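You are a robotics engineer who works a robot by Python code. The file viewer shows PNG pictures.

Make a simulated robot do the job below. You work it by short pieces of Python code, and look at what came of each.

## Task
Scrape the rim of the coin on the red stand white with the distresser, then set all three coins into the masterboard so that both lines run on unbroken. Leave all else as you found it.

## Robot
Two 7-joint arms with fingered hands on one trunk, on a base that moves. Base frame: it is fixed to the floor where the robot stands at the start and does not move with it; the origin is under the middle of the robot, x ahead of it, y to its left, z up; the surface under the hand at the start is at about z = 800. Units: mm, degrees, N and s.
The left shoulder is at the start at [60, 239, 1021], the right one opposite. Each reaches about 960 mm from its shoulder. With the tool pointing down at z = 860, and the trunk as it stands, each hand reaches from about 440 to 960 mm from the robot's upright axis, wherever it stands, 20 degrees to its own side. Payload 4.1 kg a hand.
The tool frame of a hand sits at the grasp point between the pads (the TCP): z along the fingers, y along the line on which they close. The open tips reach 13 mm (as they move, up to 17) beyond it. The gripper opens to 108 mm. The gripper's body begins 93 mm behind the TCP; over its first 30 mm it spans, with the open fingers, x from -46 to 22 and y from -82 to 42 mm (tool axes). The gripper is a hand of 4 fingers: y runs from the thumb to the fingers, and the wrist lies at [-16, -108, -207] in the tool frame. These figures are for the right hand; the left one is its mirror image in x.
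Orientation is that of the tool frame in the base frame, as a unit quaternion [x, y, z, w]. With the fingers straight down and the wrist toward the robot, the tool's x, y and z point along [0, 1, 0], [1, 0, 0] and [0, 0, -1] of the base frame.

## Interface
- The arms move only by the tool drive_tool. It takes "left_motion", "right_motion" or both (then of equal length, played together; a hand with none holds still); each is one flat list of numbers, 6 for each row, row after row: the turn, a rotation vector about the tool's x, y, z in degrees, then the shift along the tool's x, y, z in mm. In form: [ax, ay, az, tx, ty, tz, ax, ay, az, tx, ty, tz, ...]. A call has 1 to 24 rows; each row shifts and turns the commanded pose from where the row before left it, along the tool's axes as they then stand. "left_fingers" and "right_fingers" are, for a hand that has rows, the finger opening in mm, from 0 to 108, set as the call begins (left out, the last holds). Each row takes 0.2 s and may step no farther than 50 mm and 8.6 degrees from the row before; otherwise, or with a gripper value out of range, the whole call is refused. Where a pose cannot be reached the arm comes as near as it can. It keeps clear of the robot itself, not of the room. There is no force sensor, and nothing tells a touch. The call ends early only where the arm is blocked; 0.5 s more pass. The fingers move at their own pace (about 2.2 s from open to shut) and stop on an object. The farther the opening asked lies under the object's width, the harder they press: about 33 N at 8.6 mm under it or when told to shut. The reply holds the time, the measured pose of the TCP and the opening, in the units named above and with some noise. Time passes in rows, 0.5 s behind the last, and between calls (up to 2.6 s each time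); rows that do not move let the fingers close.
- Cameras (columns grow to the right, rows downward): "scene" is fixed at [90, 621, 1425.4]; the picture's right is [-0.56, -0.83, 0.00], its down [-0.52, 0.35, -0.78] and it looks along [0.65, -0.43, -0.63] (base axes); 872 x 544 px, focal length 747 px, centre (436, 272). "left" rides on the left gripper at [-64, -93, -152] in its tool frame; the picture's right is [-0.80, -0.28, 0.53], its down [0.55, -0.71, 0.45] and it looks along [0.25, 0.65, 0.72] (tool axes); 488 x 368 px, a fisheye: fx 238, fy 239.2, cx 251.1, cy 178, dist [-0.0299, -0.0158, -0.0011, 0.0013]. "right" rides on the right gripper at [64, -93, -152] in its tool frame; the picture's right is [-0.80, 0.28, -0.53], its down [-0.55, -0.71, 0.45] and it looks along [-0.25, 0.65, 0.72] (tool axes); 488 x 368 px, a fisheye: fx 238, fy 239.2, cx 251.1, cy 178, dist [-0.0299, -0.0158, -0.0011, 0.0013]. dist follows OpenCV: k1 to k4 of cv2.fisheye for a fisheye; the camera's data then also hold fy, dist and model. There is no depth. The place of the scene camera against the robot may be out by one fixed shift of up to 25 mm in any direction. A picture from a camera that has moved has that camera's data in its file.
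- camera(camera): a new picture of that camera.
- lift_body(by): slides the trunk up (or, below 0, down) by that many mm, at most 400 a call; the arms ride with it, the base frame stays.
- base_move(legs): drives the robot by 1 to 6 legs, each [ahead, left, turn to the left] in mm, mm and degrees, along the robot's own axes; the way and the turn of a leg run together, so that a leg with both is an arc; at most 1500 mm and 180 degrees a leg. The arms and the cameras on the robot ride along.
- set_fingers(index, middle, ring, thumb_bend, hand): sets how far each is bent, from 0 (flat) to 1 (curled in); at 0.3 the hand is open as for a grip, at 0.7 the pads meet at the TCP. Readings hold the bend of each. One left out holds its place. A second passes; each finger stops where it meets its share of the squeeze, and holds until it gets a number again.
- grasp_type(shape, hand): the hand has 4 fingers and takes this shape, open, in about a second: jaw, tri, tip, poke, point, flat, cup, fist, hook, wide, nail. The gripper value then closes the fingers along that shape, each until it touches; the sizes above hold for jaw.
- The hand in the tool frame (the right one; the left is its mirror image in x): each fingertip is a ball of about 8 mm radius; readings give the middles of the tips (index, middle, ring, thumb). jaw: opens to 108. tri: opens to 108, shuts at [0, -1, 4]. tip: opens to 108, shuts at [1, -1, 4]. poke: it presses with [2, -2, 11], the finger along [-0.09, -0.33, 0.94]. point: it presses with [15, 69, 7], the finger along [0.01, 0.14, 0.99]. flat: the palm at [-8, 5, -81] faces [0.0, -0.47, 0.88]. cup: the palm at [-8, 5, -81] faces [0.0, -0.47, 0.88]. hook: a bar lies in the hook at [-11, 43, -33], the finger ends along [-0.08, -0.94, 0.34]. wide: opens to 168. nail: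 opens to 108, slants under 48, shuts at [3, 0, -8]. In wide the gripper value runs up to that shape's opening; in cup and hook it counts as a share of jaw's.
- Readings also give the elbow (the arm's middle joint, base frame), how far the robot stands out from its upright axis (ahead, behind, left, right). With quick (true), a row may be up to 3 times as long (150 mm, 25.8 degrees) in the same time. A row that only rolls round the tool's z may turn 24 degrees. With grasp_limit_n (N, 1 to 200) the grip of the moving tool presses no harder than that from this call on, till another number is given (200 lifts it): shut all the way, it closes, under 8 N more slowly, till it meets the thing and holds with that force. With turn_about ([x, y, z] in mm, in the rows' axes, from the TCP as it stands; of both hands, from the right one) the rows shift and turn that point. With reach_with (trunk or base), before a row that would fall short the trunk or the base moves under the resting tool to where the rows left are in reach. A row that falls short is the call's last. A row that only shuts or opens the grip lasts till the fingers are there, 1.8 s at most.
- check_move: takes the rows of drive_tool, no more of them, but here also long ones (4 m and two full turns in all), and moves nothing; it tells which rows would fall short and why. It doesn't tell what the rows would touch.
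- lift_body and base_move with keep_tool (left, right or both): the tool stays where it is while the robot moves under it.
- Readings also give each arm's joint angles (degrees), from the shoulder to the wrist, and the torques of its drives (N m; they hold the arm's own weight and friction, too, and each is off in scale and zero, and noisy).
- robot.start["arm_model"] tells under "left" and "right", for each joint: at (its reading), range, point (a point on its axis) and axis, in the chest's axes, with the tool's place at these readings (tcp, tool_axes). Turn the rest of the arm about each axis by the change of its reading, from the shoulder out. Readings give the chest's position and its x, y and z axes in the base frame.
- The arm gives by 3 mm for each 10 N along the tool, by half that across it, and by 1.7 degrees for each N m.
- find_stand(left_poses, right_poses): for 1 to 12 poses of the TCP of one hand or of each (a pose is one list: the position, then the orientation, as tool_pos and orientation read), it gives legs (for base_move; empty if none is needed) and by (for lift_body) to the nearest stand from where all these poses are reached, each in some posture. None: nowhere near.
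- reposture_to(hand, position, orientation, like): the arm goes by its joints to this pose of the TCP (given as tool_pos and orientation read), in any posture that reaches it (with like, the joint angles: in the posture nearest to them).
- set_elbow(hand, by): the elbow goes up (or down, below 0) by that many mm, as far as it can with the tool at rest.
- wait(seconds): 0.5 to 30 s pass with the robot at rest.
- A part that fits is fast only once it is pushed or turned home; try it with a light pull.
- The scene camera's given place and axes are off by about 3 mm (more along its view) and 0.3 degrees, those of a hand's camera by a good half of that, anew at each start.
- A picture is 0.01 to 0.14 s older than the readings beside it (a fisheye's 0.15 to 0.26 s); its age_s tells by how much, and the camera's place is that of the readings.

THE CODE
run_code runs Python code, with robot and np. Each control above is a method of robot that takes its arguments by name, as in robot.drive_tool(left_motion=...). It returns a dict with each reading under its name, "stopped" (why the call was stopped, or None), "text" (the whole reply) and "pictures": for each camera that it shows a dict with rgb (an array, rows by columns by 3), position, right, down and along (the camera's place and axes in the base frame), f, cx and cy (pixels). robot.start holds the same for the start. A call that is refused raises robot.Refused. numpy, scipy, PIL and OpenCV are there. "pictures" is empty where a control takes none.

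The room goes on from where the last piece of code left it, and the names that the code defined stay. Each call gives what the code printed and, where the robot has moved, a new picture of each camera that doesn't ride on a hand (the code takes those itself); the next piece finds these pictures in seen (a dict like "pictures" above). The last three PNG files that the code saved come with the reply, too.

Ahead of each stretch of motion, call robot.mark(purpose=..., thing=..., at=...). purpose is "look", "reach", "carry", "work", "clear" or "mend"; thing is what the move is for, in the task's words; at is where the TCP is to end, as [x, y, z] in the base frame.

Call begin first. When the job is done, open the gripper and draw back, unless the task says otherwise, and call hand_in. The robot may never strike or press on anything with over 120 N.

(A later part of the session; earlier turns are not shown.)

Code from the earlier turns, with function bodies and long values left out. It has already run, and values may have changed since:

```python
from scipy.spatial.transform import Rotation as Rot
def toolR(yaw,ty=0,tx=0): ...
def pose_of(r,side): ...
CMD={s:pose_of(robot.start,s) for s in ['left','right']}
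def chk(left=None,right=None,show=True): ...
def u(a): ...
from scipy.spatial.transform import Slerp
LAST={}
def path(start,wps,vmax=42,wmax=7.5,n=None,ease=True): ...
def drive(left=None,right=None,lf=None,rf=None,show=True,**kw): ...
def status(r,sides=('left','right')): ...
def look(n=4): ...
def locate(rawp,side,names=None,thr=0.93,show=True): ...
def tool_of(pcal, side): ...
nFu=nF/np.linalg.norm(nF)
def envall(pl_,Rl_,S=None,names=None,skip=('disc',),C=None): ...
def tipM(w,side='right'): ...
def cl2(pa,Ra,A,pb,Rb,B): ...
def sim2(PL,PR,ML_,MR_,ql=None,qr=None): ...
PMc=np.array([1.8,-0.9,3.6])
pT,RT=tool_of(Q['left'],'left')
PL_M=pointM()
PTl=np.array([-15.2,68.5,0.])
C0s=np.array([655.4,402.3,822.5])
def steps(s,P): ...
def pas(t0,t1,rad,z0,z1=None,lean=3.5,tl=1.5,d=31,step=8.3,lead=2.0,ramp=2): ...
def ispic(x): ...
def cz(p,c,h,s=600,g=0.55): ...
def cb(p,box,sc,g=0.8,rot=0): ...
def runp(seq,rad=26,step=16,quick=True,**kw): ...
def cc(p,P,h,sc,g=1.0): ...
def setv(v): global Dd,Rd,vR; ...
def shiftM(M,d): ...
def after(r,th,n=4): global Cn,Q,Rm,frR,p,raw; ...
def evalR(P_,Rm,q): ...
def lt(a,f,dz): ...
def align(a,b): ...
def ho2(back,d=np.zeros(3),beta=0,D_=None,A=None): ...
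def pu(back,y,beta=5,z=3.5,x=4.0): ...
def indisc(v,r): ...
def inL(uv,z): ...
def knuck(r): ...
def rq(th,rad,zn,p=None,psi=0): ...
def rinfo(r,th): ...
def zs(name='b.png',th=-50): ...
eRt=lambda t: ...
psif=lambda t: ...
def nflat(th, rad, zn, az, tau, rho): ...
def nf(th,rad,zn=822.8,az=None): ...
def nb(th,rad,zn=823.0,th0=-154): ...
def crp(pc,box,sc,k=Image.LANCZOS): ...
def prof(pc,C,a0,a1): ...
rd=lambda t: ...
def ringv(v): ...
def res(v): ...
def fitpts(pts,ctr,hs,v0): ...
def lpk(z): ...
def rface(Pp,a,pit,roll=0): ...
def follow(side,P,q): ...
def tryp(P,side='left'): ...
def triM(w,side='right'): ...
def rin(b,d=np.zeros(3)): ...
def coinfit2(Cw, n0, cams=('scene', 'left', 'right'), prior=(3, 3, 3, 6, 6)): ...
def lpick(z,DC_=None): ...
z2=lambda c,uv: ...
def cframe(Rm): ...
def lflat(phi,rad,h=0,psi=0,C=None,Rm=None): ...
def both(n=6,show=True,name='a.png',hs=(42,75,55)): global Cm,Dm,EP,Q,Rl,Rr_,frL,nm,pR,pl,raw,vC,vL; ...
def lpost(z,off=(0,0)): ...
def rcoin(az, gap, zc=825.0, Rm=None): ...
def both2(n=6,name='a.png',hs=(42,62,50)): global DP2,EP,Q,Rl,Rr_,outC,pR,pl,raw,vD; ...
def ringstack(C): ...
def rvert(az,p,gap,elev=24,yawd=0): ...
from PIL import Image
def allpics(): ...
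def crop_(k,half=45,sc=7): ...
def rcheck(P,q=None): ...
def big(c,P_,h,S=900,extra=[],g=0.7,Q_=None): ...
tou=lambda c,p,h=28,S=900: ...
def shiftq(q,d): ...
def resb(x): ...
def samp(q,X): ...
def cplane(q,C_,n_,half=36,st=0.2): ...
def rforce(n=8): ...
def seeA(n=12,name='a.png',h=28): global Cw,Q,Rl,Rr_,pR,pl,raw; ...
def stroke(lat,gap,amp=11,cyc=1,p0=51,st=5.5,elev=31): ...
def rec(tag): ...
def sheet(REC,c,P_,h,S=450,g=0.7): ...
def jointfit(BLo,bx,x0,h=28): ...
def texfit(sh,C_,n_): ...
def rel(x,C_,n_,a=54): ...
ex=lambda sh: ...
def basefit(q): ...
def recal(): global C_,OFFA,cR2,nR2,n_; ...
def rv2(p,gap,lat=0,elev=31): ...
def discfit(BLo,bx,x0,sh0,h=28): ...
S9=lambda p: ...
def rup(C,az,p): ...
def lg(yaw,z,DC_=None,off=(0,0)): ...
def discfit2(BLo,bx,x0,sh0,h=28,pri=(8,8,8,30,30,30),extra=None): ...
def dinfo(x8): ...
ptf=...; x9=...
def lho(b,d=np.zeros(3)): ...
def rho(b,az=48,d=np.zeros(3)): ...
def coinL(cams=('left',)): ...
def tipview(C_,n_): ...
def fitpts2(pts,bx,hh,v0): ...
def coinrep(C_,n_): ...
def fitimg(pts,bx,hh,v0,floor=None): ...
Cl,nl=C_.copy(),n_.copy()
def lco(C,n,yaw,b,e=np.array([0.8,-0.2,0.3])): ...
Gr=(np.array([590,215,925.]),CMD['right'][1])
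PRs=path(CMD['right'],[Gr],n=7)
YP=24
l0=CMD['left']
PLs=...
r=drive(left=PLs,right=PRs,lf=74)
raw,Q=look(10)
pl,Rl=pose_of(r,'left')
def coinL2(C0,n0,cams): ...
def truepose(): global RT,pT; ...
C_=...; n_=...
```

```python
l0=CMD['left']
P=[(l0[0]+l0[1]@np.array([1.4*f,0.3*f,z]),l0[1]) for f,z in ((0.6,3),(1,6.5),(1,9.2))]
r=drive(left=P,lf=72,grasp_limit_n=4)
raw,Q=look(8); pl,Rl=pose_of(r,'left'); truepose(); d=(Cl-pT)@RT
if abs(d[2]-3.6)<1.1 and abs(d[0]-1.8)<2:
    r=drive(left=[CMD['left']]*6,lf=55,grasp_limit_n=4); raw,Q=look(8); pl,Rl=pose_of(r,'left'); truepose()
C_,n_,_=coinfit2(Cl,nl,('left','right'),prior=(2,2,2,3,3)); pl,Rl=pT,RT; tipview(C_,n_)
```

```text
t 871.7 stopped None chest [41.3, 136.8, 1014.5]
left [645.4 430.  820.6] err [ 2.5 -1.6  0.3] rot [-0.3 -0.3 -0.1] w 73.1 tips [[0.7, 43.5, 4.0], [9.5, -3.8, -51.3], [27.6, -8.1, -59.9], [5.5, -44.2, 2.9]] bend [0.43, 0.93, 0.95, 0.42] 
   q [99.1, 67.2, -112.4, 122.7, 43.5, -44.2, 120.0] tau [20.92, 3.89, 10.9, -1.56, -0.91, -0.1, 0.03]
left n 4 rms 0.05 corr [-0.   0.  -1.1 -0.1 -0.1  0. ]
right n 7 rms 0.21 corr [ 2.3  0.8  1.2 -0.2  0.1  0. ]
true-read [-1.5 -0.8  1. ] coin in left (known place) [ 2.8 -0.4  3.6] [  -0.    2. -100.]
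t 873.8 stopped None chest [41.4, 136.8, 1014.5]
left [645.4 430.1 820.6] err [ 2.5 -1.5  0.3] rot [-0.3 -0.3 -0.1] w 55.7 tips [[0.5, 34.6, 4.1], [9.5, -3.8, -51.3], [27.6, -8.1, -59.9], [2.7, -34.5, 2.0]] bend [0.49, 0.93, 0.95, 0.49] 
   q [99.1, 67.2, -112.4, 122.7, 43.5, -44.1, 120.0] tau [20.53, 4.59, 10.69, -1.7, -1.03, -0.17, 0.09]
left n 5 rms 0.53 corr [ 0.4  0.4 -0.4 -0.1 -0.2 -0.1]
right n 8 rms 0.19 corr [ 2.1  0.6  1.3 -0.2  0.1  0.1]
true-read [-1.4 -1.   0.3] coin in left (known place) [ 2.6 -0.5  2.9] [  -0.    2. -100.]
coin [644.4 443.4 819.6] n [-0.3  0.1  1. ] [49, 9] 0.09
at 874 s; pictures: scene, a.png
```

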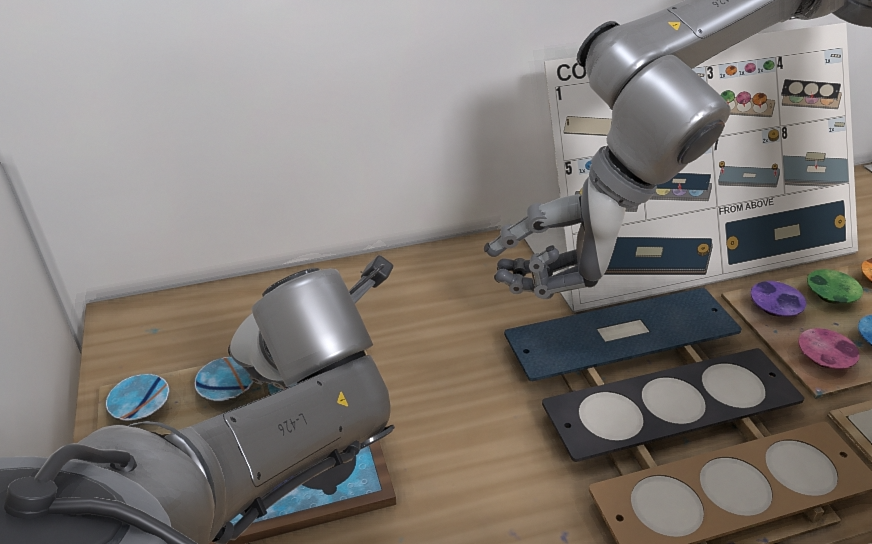

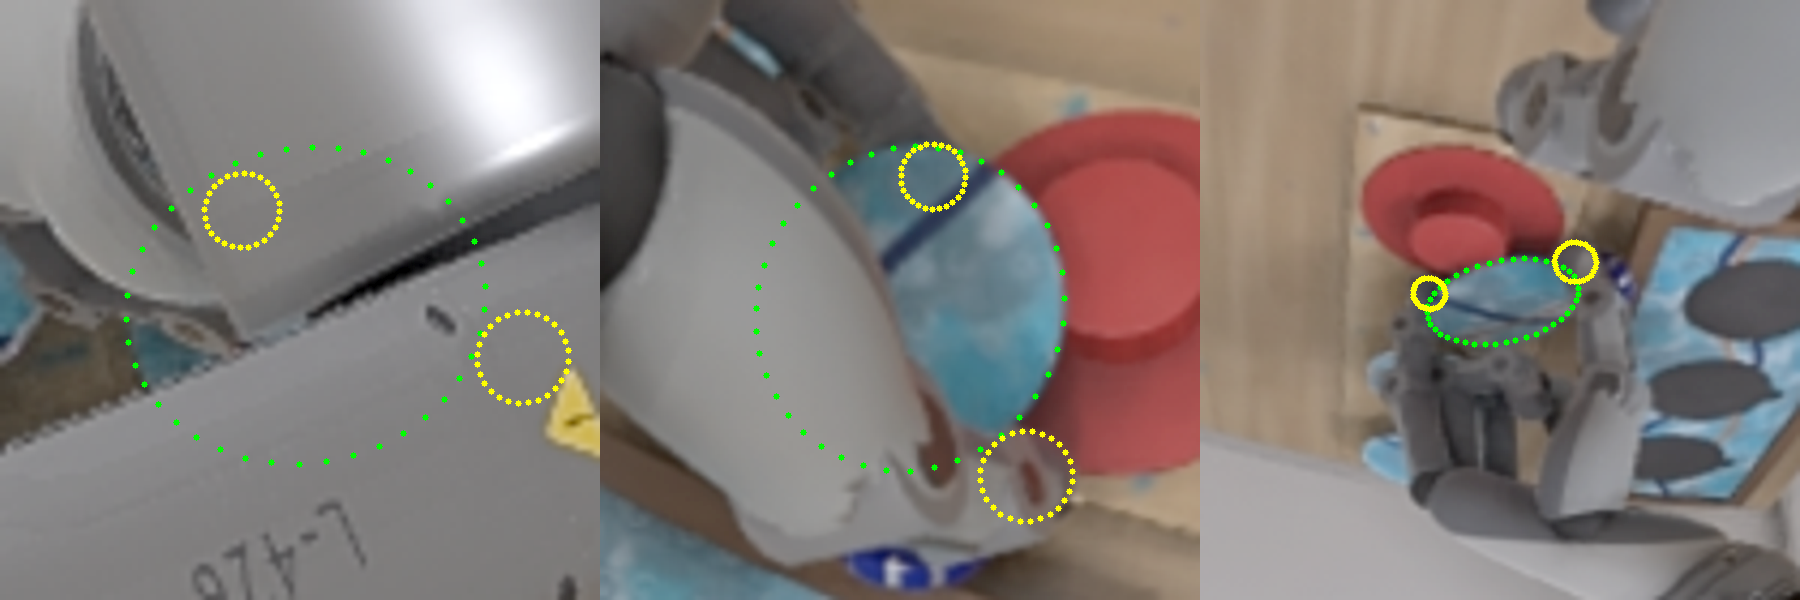

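```python
raw,Q=look(16); pl,Rl=pose_of(r,'left'); truepose()
Pc=np.array([644,443,818.]); hh={'scene':45,'left':70,'right':40}
ims=[big(c,Pc,hh[c],900) for c in hh]; bx3={c:b for c,(_,b) in zip(hh,ims)}
Image.fromarray(np.hstack([ims[1][0],ims[2][0]])).save('a.png'); Image.fromarray(ims[0][0]).save('b.png')
```

```text
left n 5 rms 0.53 corr [ 0.4  0.4 -0.4 -0.1 -0.2 -0.1]
right n 8 rms 0.19 corr [ 2.1  0.6  1.3 -0.2  0.1  0.1]
true-read [-1.4 -1.   0.3] coin in left (known place) [ 2.6 -0.5  2.9] [  -0.    2. -100.]
at 874 s; pictures: a.png, b.png
```

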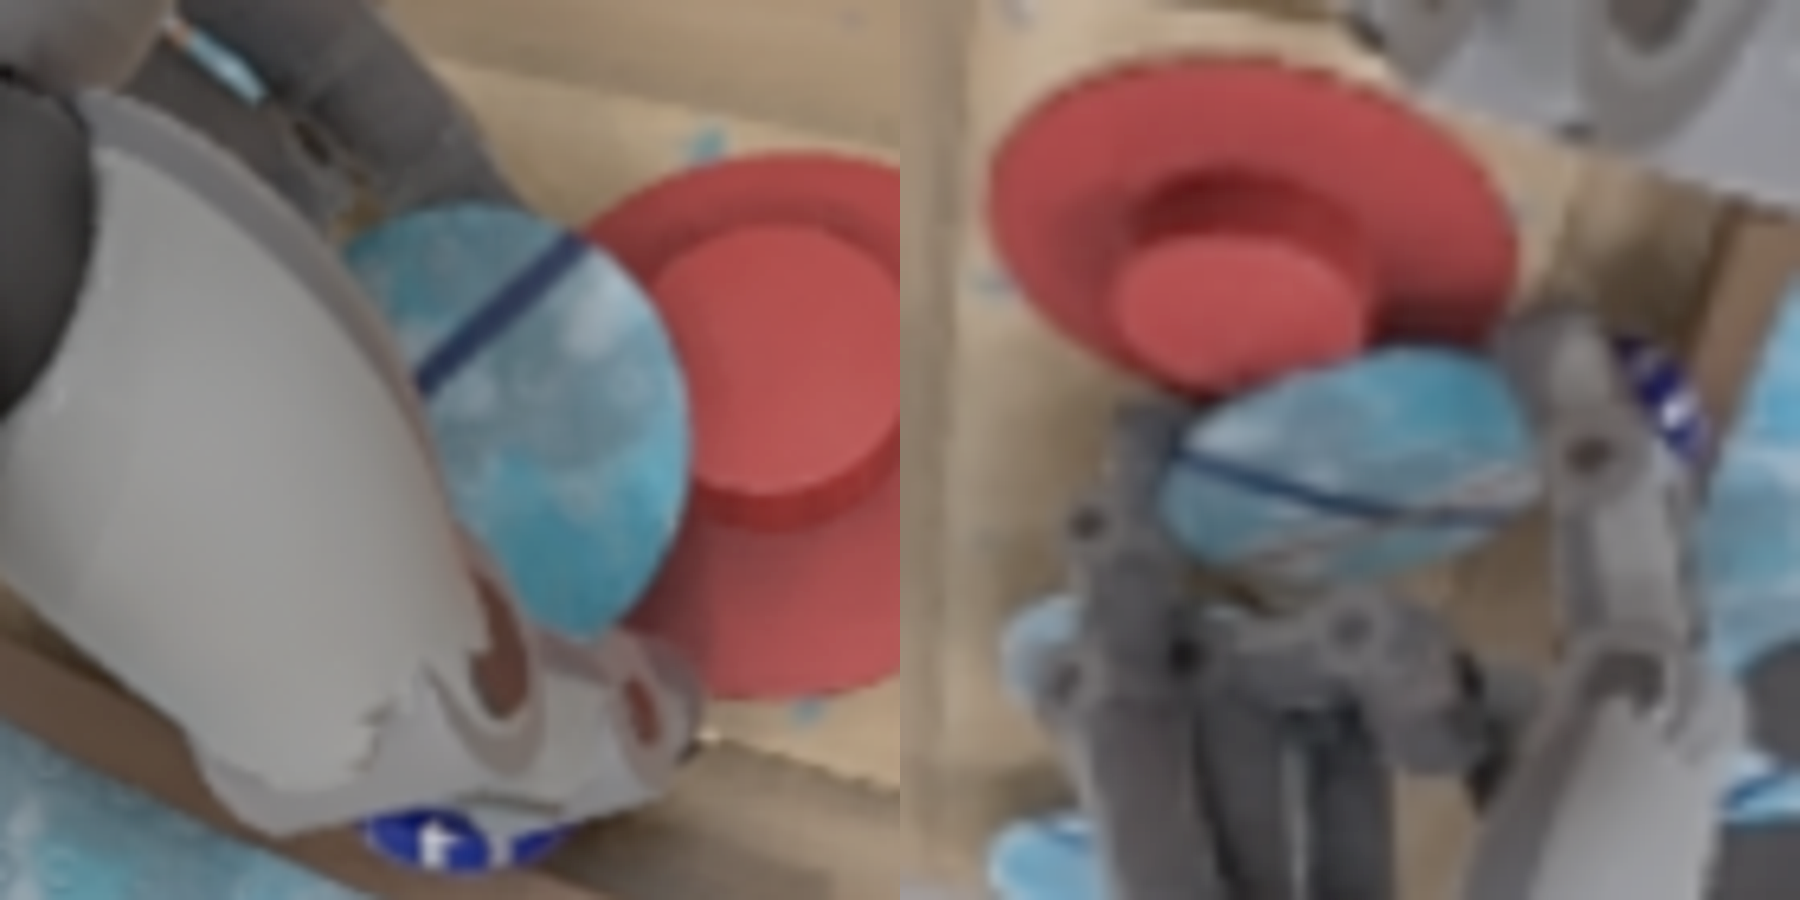

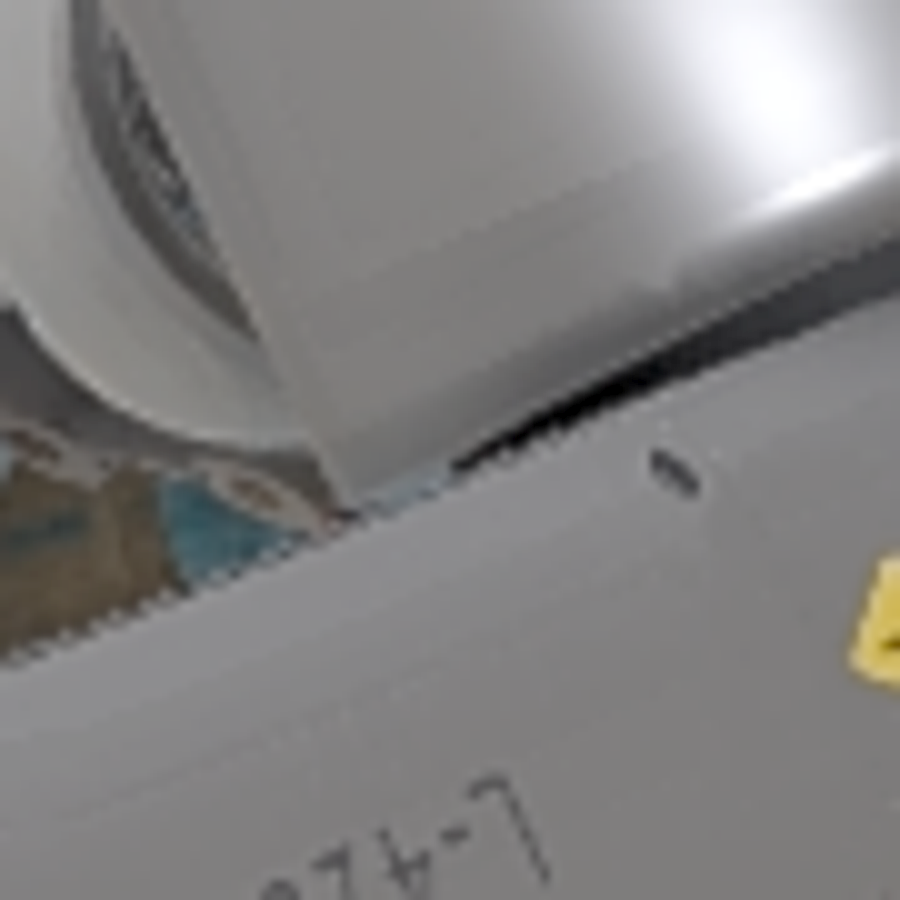

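```python
pts={'left':[(348,250),(400,215),(470,202),(540,215),(610,258),(665,335),(690,430),(680,525),(640,600)],
     'right':[(262,495),(285,430),(350,392),(440,358),(520,347),(590,368),(628,420),(600,525),(520,562),(440,582),(350,578),(290,550)],
     'scene':[(160,500),(168,545),(185,585)]}
C_,n_=fitimg(pts,bx3,hh,np.array([644,443,820,-6,-18.])); coinrep(C_,n_); print('in left',((C_-pT)@RT).round(1),(n_@RT*100).round())
e1=np.cross(n_,[1.,0,0]); e1/=np.linalg.norm(e1); e2=np.cross(n_,e1); ring=np.array([C_+31.75*(np.cos(a)*e1+np.sin(a)*e2) for a in np.arange(0,6.28,0.15)])
print('lowest F %.1f'%(ring[ring[:,2].argmin()]@nFu), 'min F %.1f'%(ring@nFu).min(),'dist to post top edge %.1f'%np.linalg.norm(ring[:,None]-np.array([np.r_[C0s[:2],821.5]+18.5*u(a) for a in range(0,360,3)])[None],axis=2).min())
Dp=np.array([ptf(x9,a,14.7,z) for a in range(-150,151,10) for z in (-3,3)]+[ptf(x9,180,24.7,3.4)+7.5*u(a) for a in range(0,360,30)]); print('to distresser %.1f'%np.linalg.norm(ring[:,None]-Dp[None],axis=2).min())
Image.fromarray(np.hstack([big(c,Pc,hh[c],600,extra=[(ring,(0,255,0))])[0] for c in hh])).save('a.png')
```

```text
[643.7 443.1 820.7  -5.7 -16.2   0.1  -0.4  -0.1  -0.3  -0.1  -0.    0.2   0.4   0.1] 0.64
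tilt 17 az of normal 161 low [615.  453.2 811.4] r 65.0 high [672.3 433.1 830.1]
post edge off the plane -1.1 at [637.8 408.  821.5] from centre 35.6
left index [677.4 442.8 815.5] off plane -14.5 radial 31.0
left middle [632.9 453.5 865.7] off plane 47.0 radial 6.2
left thumb [612.9 418.2 818.9] off plane 4.4 radial 39.4
right index [592.  208.  910.4] off plane 77.0 radial 245.0
right middle [577.  220.7 910.1] off plane 82.2 radial 234.9
right thumb [592.3 222.9 937. ] off plane 103.9 radial 232.1
in left [12.2  5.2 -4.4] [-13. -25. -96.]
lowest F 452.7 min F 452.7 dist to post top edge 1.2
to distresser 3.7
at 874 s; pictures: a.png
```

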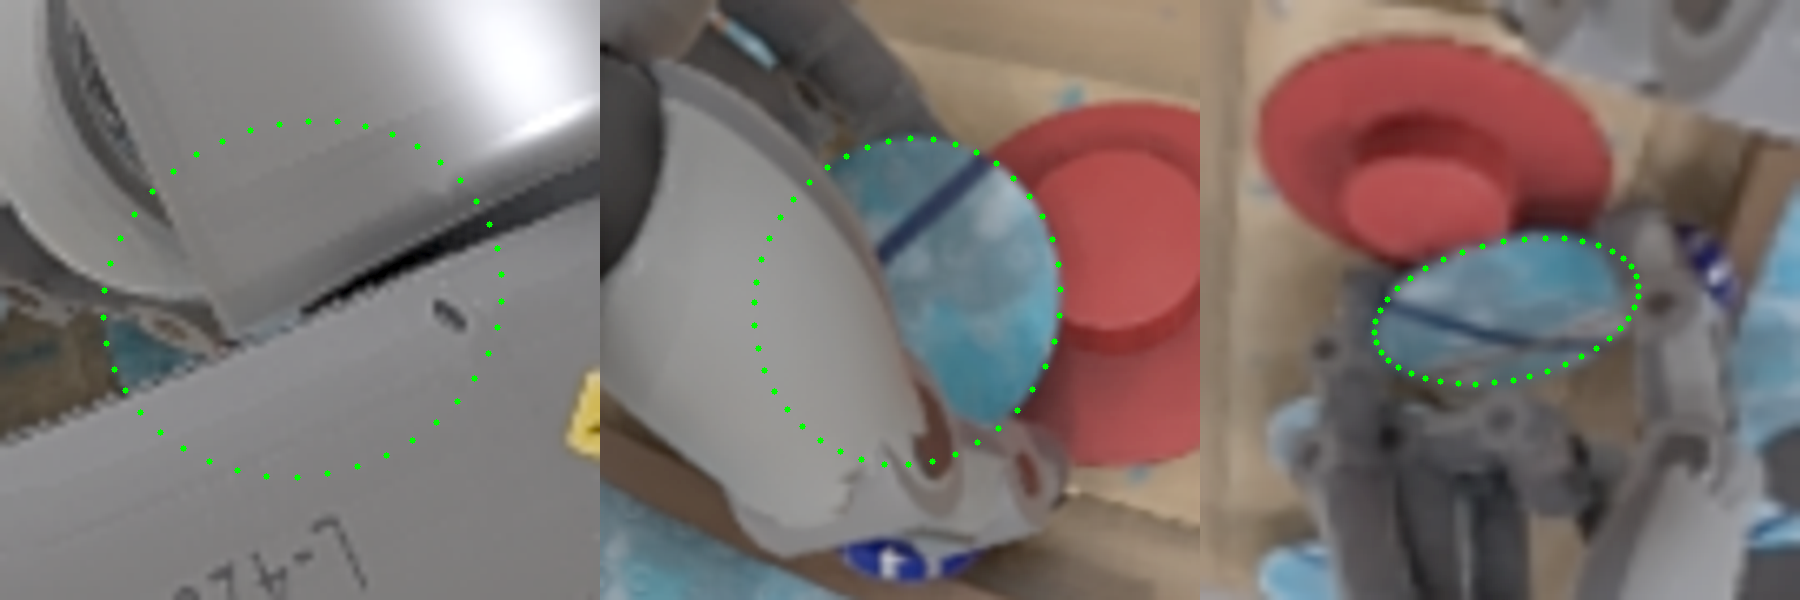

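```python
l0=CMD['left']
for w_,k in ((61,1.5),(67,3),(75,4.5)):
    r=drive(left=[(l0[0]+k*u(-70)+[0,0,0.3*k],l0[1])]*2,lf=w_,show=False)
status(r,['left'])
raw,Q=look(12); pl,Rl=pose_of(r,'left'); truepose()
ims=[big(c,Pc,hh[c],900) for c in hh]; bx3={c:b for c,(_,b) in zip(hh,ims)}
Image.fromarray(np.hstack([ims[1][0],ims[2][0]])).save('a.png')
```

```text
t 875.8 stopped None chest [41.4, 136.8, 1014.5]
left [645.  427.2 822.3] err [ 0.5 -0.2  0.7] rot [-0.2 -0.1  0.1] w 76.2 tips [[-0.3, 45.1, 4.4], [9.5, -3.8, -51.3], [27.6, -8.1, -59.9], [5.6, -45.2, 3.4]] bend [0.42, 0.93, 0.95, 0.41] 
   q [99.3, 66.9, -112.1, 122.7, 44.0, -44.5, 120.1] tau [20.96, 4.26, 11.04, -1.27, -0.88, -0.17, 0.08]
left n 4 rms 0.05 corr [-0.7  0.7  0.2 -0.  -0.1  0. ]
right n 8 rms 0.18 corr [ 2.1  0.5  1.1 -0.2  0.1  0. ]
true-read [ 0.3 -0.9  0.6] coin in left (known place) [ 6.2 -0.6  3.7] [  -0.    2. -100.]
at 876 s; pictures: scene, a.png
```

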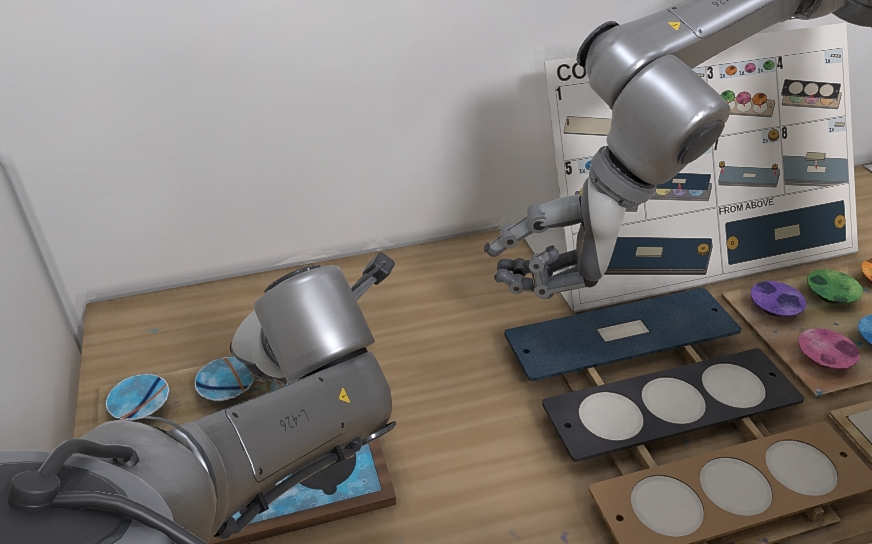

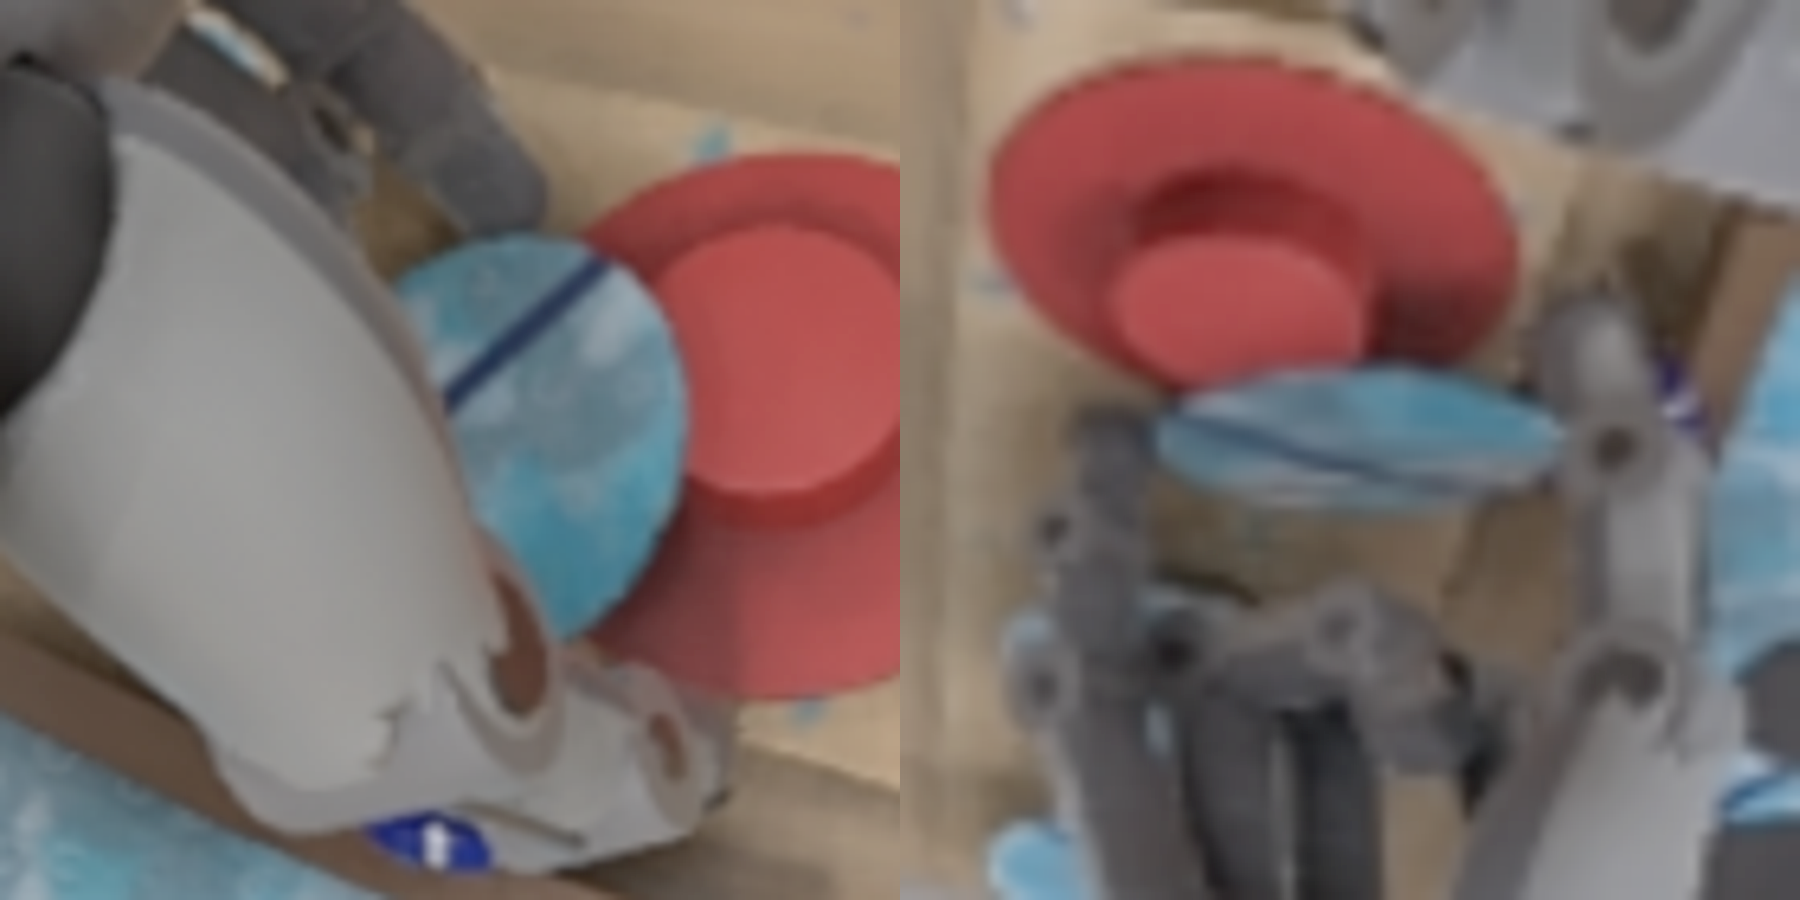

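```python
pts={'left':[(400,282),(460,245),(530,232),(600,252),(660,315),(688,410),(678,500),(640,570),(580,630)],
     'right':[(255,440),(290,403),(380,372),(470,363),(560,378),(630,405),(665,440),(610,480),(520,503),(430,508),(330,490)]}
C_,n_=fitimg(pts,bx3,hh,np.array([644,443,816,-16,-2.]),806.8); coinrep(C_,n_); Cl,nl=C_.copy(),n_.copy()
dd=C0s[:2]-Cl[:2]; print(np.linalg.norm(dd),np.degrees(np.arctan2(dd[1],dd[0])))
```

```text
[644.8 442.  816.3 -17.8  -2.9  -0.3  -0.2  -0.1   0.3   0.2   0.7] 0.6
tilt 18 az of normal 99 low [639.9 471.8 806.5] r 71.2 high [649.7 412.2 826.1]
post edge off the plane -2.0 at [652.5 420.6 821.5] from centre 23.3
left index [687.  443.4 816.7] off plane -1.3 radial 42.2
left middle [632.5 450.5 867.4] off plane 51.8 radial 12.3
left thumb [601.7 413.  818.8] off plane -4.3 radial 51.8
right index [592.  208.  910.4] off plane 20.6 radial 256.8
right middle [577.  220.7 910.1] off plane 24.9 radial 248.5
right thumb [592.3 222.9 937. ] off plane 50.5 radial 250.6
41.05986240534938 -75.0644764000383
at 876 s; pictures: none, as the robot has not moved
```

```python
RDg=toolR(15,-8,0); TIP=np.array([-1,-1,11.]); eD=np.array([0.5,-1.0,1.0])
def ldrag(s,z): return np.r_[(Cl+(11+s)*u(-75))[:2],z]-RDg@TIP-eD,RDg
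l0=CMD['left']
r=drive(left=[(l0[0]+[0,0,6],l0[1]),(l0[0]+[0,2,15],l0[1])],show=False)
P=path(CMD['left'],[ldrag(0,833),ldrag(0,826)],n=8)
print(steps('left',P),[envall(*p,tipM(0,'left')[1],tipM(0,'left')[0],skip=(),C=np.array([900,900,0.])) for p in (P[-1],ldrag(0,817))])
robot.mark(purpose='mend',thing='coin from the red stand, back onto its post',at=ldrag(41,821)[0].round().tolist())
r=drive(left=P,lf=0,grasp_limit_n=12)
raw,Q=look(8); pl,Rl=pose_of(r,'left'); truepose()
for nm,i in (('index',0),('thumb',3)):
    X=pT+RT@np.array(r['left_fingertips'][i]); print(nm,X.round(1),'above the face %.1f'%((X-Cl)@nl),'along',((X-Cl)@u(-75)).round(1),'across',((X-Cl)@u(15)).round(1))
pl,Rl=pT,RT; tipview(Cl,nl)
```

```text
(np.float64(2.5), np.float64(6.0)) [(np.float64(17.9), 'plank', 'index'), (np.float64(8.9), 'plank', 'index')]
t 878.9 stopped None chest [40.3, 134.9, 1012.3]
left [649.2 432.6 837.9] err [ 1.7 -2.4  2.1] rot [-0.3 -0.1 -0. ] w 23.9 tips [[-0.5, 15.9, 5.0], [9.5, -3.8, -51.3], [27.6, -8.1, -59.9], [1.8, -27.2, 3.0]] bend [0.64, 0.93, 0.95, 0.57] 
   q [107.1, 64.0, -116.8, 121.4, 51.2, -46.2, 105.8] tau [20.14, 4.33, 10.53, -2.27, -1.02, -0.18, 0.19]
left n 8 rms 0.21 corr [-0.   0.9 -1.3 -0.2 -0.1 -0. ]
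right n 8 rms 0.16 corr [ 1.1  0.8  2.4 -0.1  0.   0.1]
true-read [-1.3  0.5 -1.8] coin in left (known place) [12.1 -0.6 18.2] [ 17.   3. -98.]
index [663.6 436.2 831.2] above the face 11.4 along 10.5 across 16.6
thumb [621.3 427.3 832.9] above the face 12.5 along 8.1 across -26.5
at 880 s; pictures: scene, a.png
```

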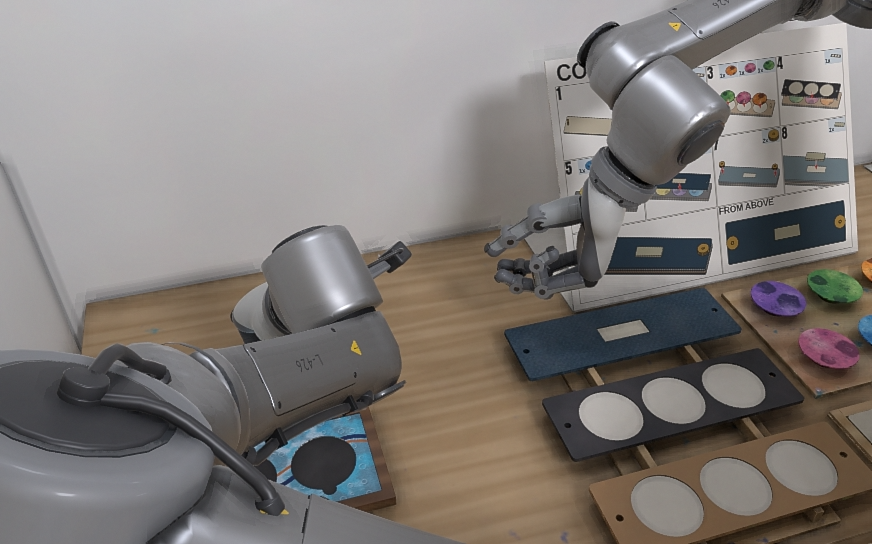

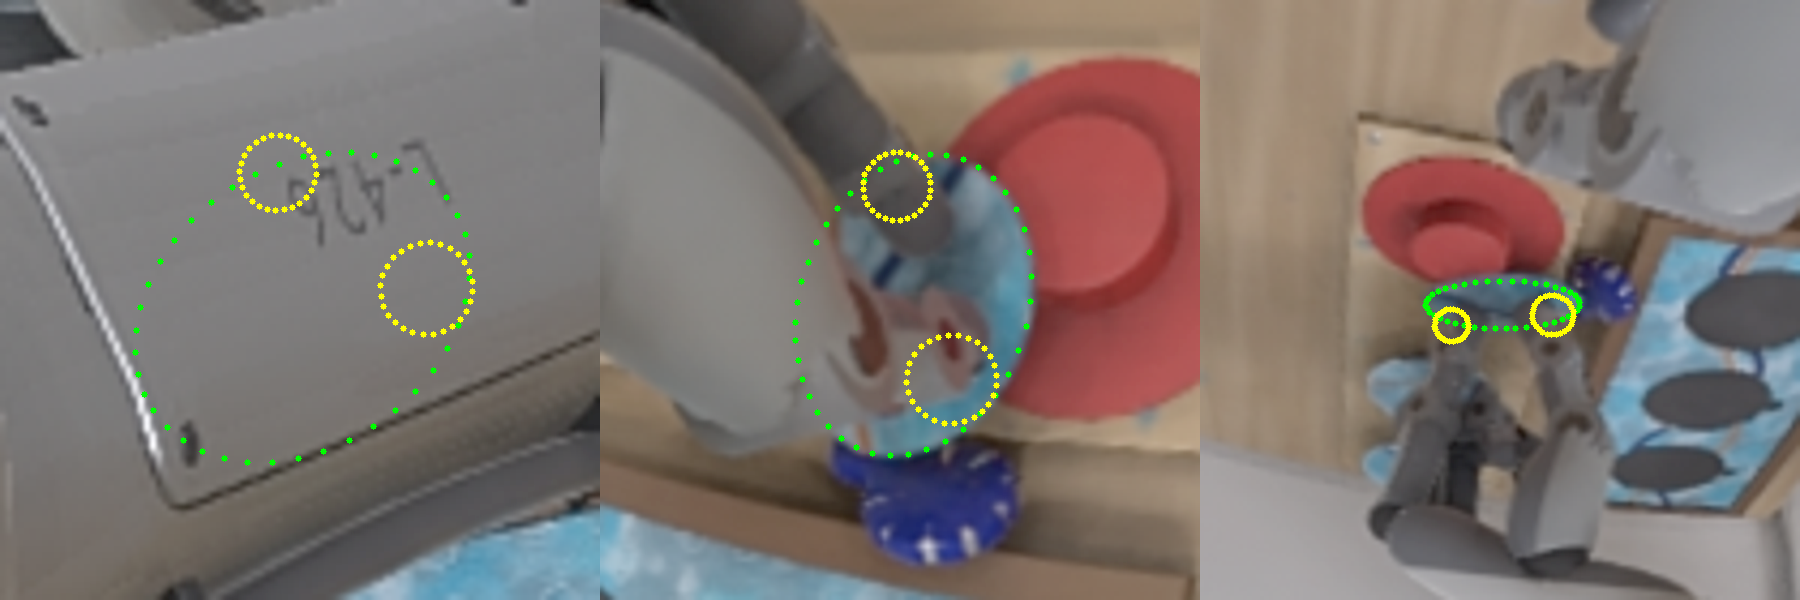

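```python
r0=drive(left=[ldrag(0,826)]*2,lf=0,show=False); print(r0['left_fingertips'],r0['left_tool_pos'],r0['left_joint torques'])
Z0=819.2
r=drive(left=[ldrag(0.5,823),ldrag(1,820.5),ldrag(1,Z0)],show=False); print(r['left_fingertips'],r['left_tool_pos'],np.round(np.array(r['left_tool_pos'])-CMD['left'][0],1),r['left_joint torques'])
r=drive(left=[ldrag(s,Z0+min(3.3,0.29*(s-1))) for s in (3,6,9,12,15,17)])
raw,Q=look(8); pl,Rl=pose_of(r,'left'); truepose()
ims=[big(c,np.array([650,425,822.]),hh[c],900) for c in hh]; bx3={c:b for c,(_,b) in zip(hh,ims)}
Image.fromarray(np.hstack([ims[1][0],ims[2][0]])).save('a.png')
```

```text
[[-2.0, 2.4, 4.4], [8.9, -3.0, -59.2], [27.0, -6.6, -68.4], [-1.3, -9.7, 4.5]] [648.3, 433.8, 835.4] [20.67, 4.52, 10.49, -2.29, -1.02, -0.1, 0.08]
[[-3.7, 4.4, 5.0], [8.9, -3.0, -59.2], [27.0, -4.6, -67.9], [-1.3, -6.5, 4.2]] [647.4, 434.2, 834.2] [-0.3  0.1  5.2] [18.34, 1.54, 8.75, -1.28, -0.11, 0.38, -0.07]
t 884.4 stopped None chest [39.2, 135.1, 1012.1]
left [654.6 418.9 836.7] err [2.7 0.3 4.4] rot [-0.3 -0.1  0.2] w 0.2 tips [[-1.7, 3.9, 4.4], [8.5, -3.8, -55.1], [26.1, -6.8, -63.5], [-0.9, -7.4, 3.9]] bend [0.7, 0.95, 0.97, 0.7] 
   q [106.8, 62.1, -115.6, 120.7, 51.6, -47.3, 106.7] tau [18.4, 2.37, 9.49, -1.65, -0.57, -0.04, 0.18]
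left n 8 rms 0.16 corr [-0.1  1.2  0.4 -0.1 -0.  -0. ]
right n 7 rms 0.24 corr [ 1.6  1.2  1.9 -0.2 -0.1 -0. ]
true-read [-1.8  0.1  0.2] coin in left (known place) [27.  -1.6 16.9] [ 17.   3. -99.]
at 884 s; pictures: scene, a.png
```

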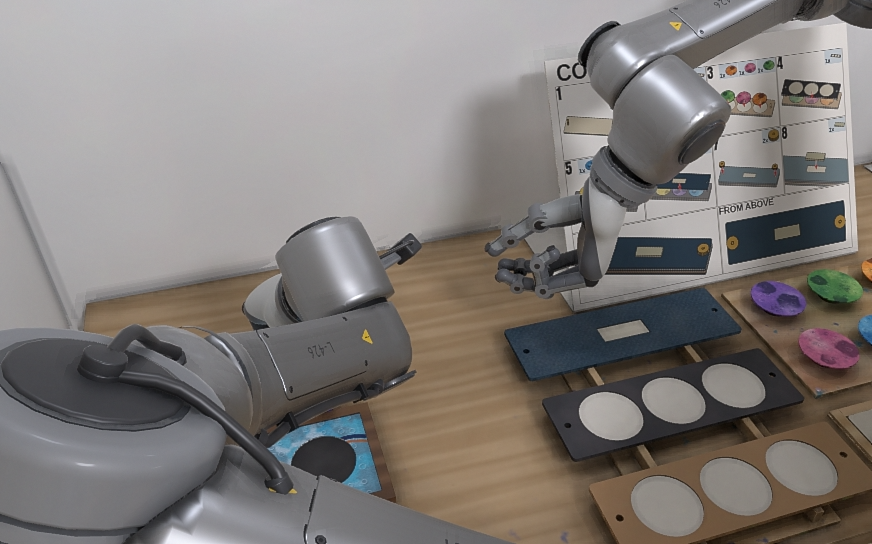

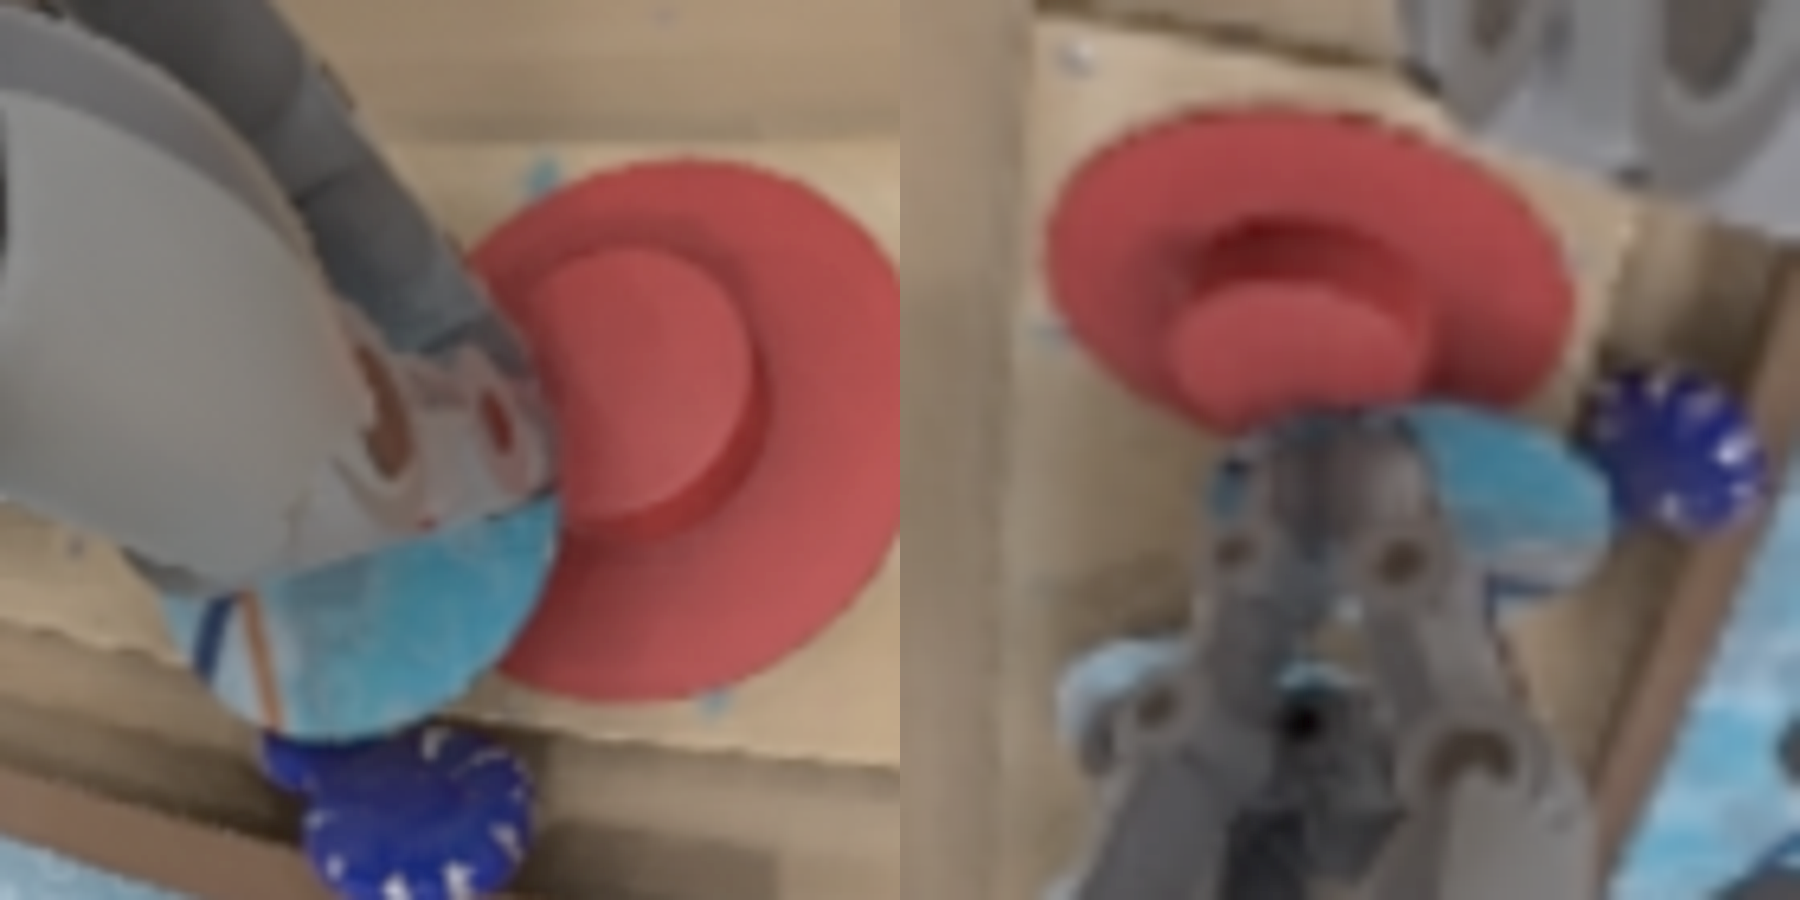

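```python
pts={'left':[(165,610),(195,675),(260,728),(330,740),(420,718),(495,660),(545,580),(558,510)],
     'right':[(310,490),(330,452),(520,402),(600,412),(670,450),(710,510),(695,565),(630,610)]}
C_,n_=fitimg(pts,bx3,hh,np.array([644,438,822,-3,-2.])); coinrep(C_,n_)
dd=C0s[:2]-C_[:2]; print(np.linalg.norm(dd),np.degrees(np.arctan2(dd[1],dd[0])))
for nm,i in (('index',0),('thumb',3)):
    X=pT+RT@np.array(r['left_fingertips'][i]); print(nm,X.round(1),'above the face %.1f'%((X-C_)@n_),'from coin centre %.1f'%np.linalg.norm((X-C_)[:2]),'from post centre %.1f'%np.linalg.norm(X[:2]-C0s[:2]))
e1=np.cross(n_,[1.,0,0]); e1/=np.linalg.norm(e1); e2=np.cross(n_,e1); ring=np.array([C_+31.75*(np.cos(a)*e1+np.sin(a)*e2) for a in np.arange(0,6.28,0.15)])
Image.fromarray(np.hstack([big(c,np.array([650,425,822.]),hh[c],600,extra=[(ring,(0,255,0))])[0] for c in hh])).save('a.png')
```

```text
[645.8 443.2 820.7  -3.   -4.   -0.3   0.3   0.1   0.3  -0.3  -0.1] 0.44
tilt 5 az of normal 143 low [620.6 462.3 818. ] r 69.3 high [671.1 424.1 823.5]
post edge off the plane -0.5 at [640.4 413.2 821.5] from centre 30.5
left index [659.  417.7 832.6] off plane 9.5 radial 29.5
left middle [646.6 433.7 890. ] off plane 68.4 radial 14.2
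left thumb [647.8 415.6 833. ] off plane 10.6 radial 28.4
right index [591.9 207.  911.7] off plane 81.9 radial 245.5
right middle [576.9 219.7 911.4] off plane 83.3 radial 236.6
right thumb [592.2 221.9 938.3] off plane 109.2 radial 231.9
42.00165036198075 -76.83489264284827
index [657.1 417.8 832.8] above the face 9.9 from coin centre 27.8 from post centre 15.6
thumb [646.  415.6 833.2] above the face 10.9 from coin centre 27.6 from post centre 16.3
at 884 s; pictures: a.png
```

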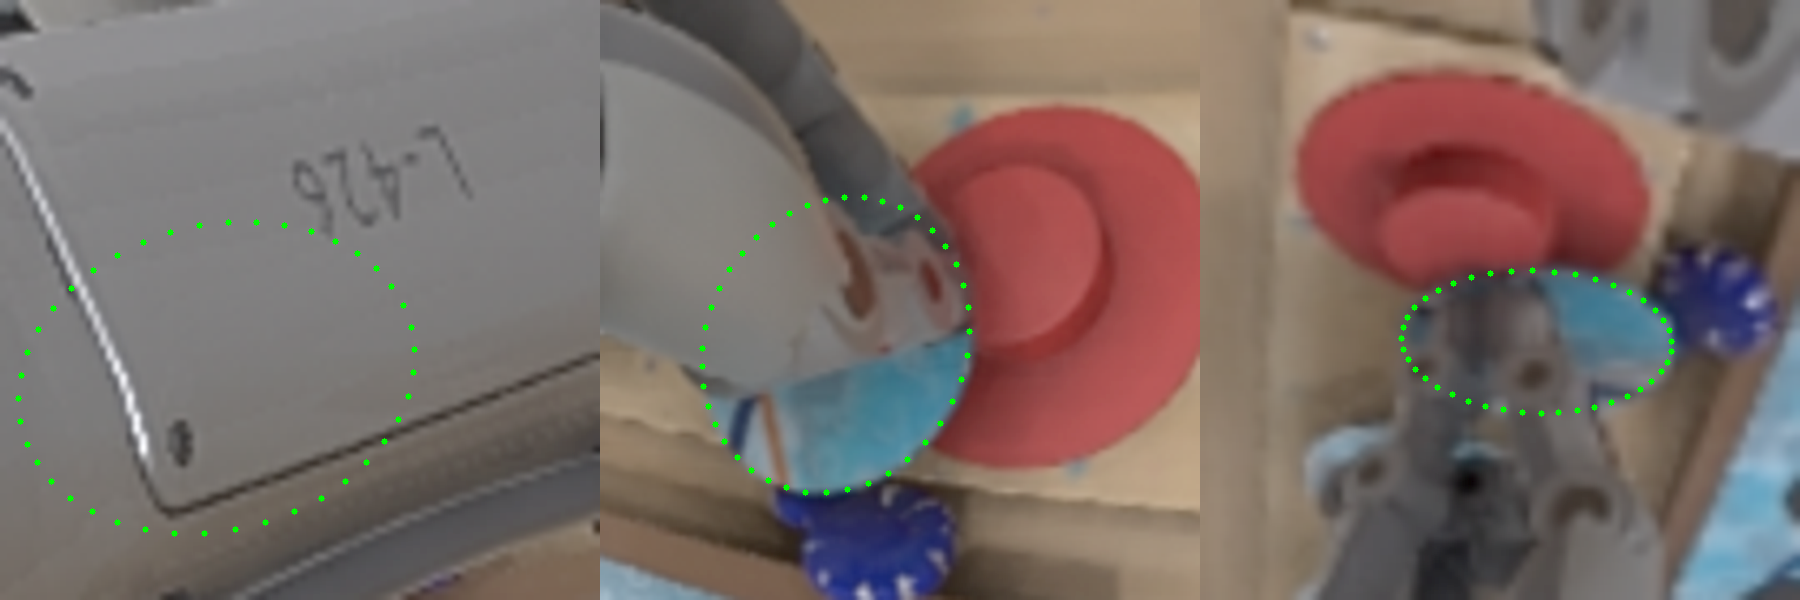

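```python
l0=CMD['left']
def lpt(X,d,yaw=13,ty=-5,tx=-6): Rm=toolR(yaw,ty,tx); return np.array([X[0],X[1],X[2]+7.5-d])-Rm@PTl-np.array([0.5,-0.6,0.8]),Rm
Xp=np.array([649.5,424.5,822.0])
P=[(l0[0]+[0,0,z],l0[1]) for z in (1.5,3,4,4.8,5.6,7,12,20)]; P+=path(P[-1],[lpt(Xp,-32)],n=5)
print(steps('left',P),tryp(P+[lpt(Xp,10),lpt(Xp+34*u(-77),10)]),cl2(*lpt(Xp+36*u(-77),10),PL_M,*CMD['right'],triM(14)),envall(*lpt(Xp,10),PL_M[1][[k!='index' for k in PL_M[0]]],[k for k in PL_M[0] if k!='index'],skip=(),C=np.array([646,443,0.])))
r=drive(left=P,show=False)
r=robot.grasp_type(shape='point',hand='left'); LAST['r']=r
r=drive(left=[lpt(Xp,d) for d in (-24,-15,-9,-7)],grasp_limit_n=200); rLfree=r
raw,Q=look(8); pl,Rl=pose_of(r,'left'); truepose()
C_,n_,_=coinfit2(Cl,nl,('left','right'),prior=(3,3,1,3,3)); coinrep(C_,n_)
X=pT+RT@np.array(r['left_fingertips'][0]); print('ball',X,'above the face %.1f'%((X-C_)@n_-0.8),'from coin centre %.1f'%np.linalg.norm((X-C_)[:2]),'from post centre %.1f'%np.linalg.norm(X[:2]-C0s[:2]))
pl,Rl=pT,RT; tipview(C_,n_)
```

```text
(np.float64(2.1), np.float64(22.7)) every row is in reach (np.float64(93.8), 'cam', 'curl') (np.float64(10.7), 'frame', 'curl')
t 890.6 stopped None chest [40.4, 136.6, 1011.3]
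left [582.  423.7 827. ] err [ 2.6 -0.2 -0.2] rot [-0.2 -0.2 -0.2] w 0.2 tips [[-13.9, 63.6, 3.0], [11.4, -7.4, -61.0], [26.9, -10.6, -67.5], [-10.8, 34.2, -26.9]] bend [0.28, 0.99, 1.0, 0.99] 
   q [104.2, 68.8, -117.8, 136.0, 33.6, -57.4, 115.8] tau [19.09, 4.28, 9.78, -0.93, -1.22, -0.51, 0.08]
left n 9 rms 0.38 corr [-0.4 -0.9 -1.1 -0.1 -0.3 -0. ]
right n 6 rms 0.25 corr [ 1.5  1.4  1.6 -0.2 -0.  -0. ]
true-read [-1.1 -0.6  2. ] coin in left (known place) [ 5.  64.8 19.5] [ 22.  13. -97.]
coin [646.2 441.4 815.5] n [-0.1  0.2  1. ] [41, 24] 0.19
tilt 15 az of normal 103 low [639.  471.2 807.3] r 70.9 high [653.3 411.6 823.7]
post edge off the plane 0.2 at [651.6 420.4 821.5] from centre 22.5
left index [647.  424.7 832. ] off plane 11.7 radial 20.4
left middle [564.8 437.  885.6] off plane 71.5 radial 80.3
left thumb [614.1 422.8 858.2] off plane 38.6 radial 41.4
right index [592.2 207.3 911.5] off plane 37.2 radial 256.0
right middle [577.1 220.  911.3] off plane 41.1 radial 247.6
right thumb [592.5 222.2 938.2] off plane 66.7 radial 248.1
ball [645.9 424.4 834.2] above the face 13.0 from coin centre 17.1 from post centre 24.0
at 891 s; pictures: scene, a.png
```

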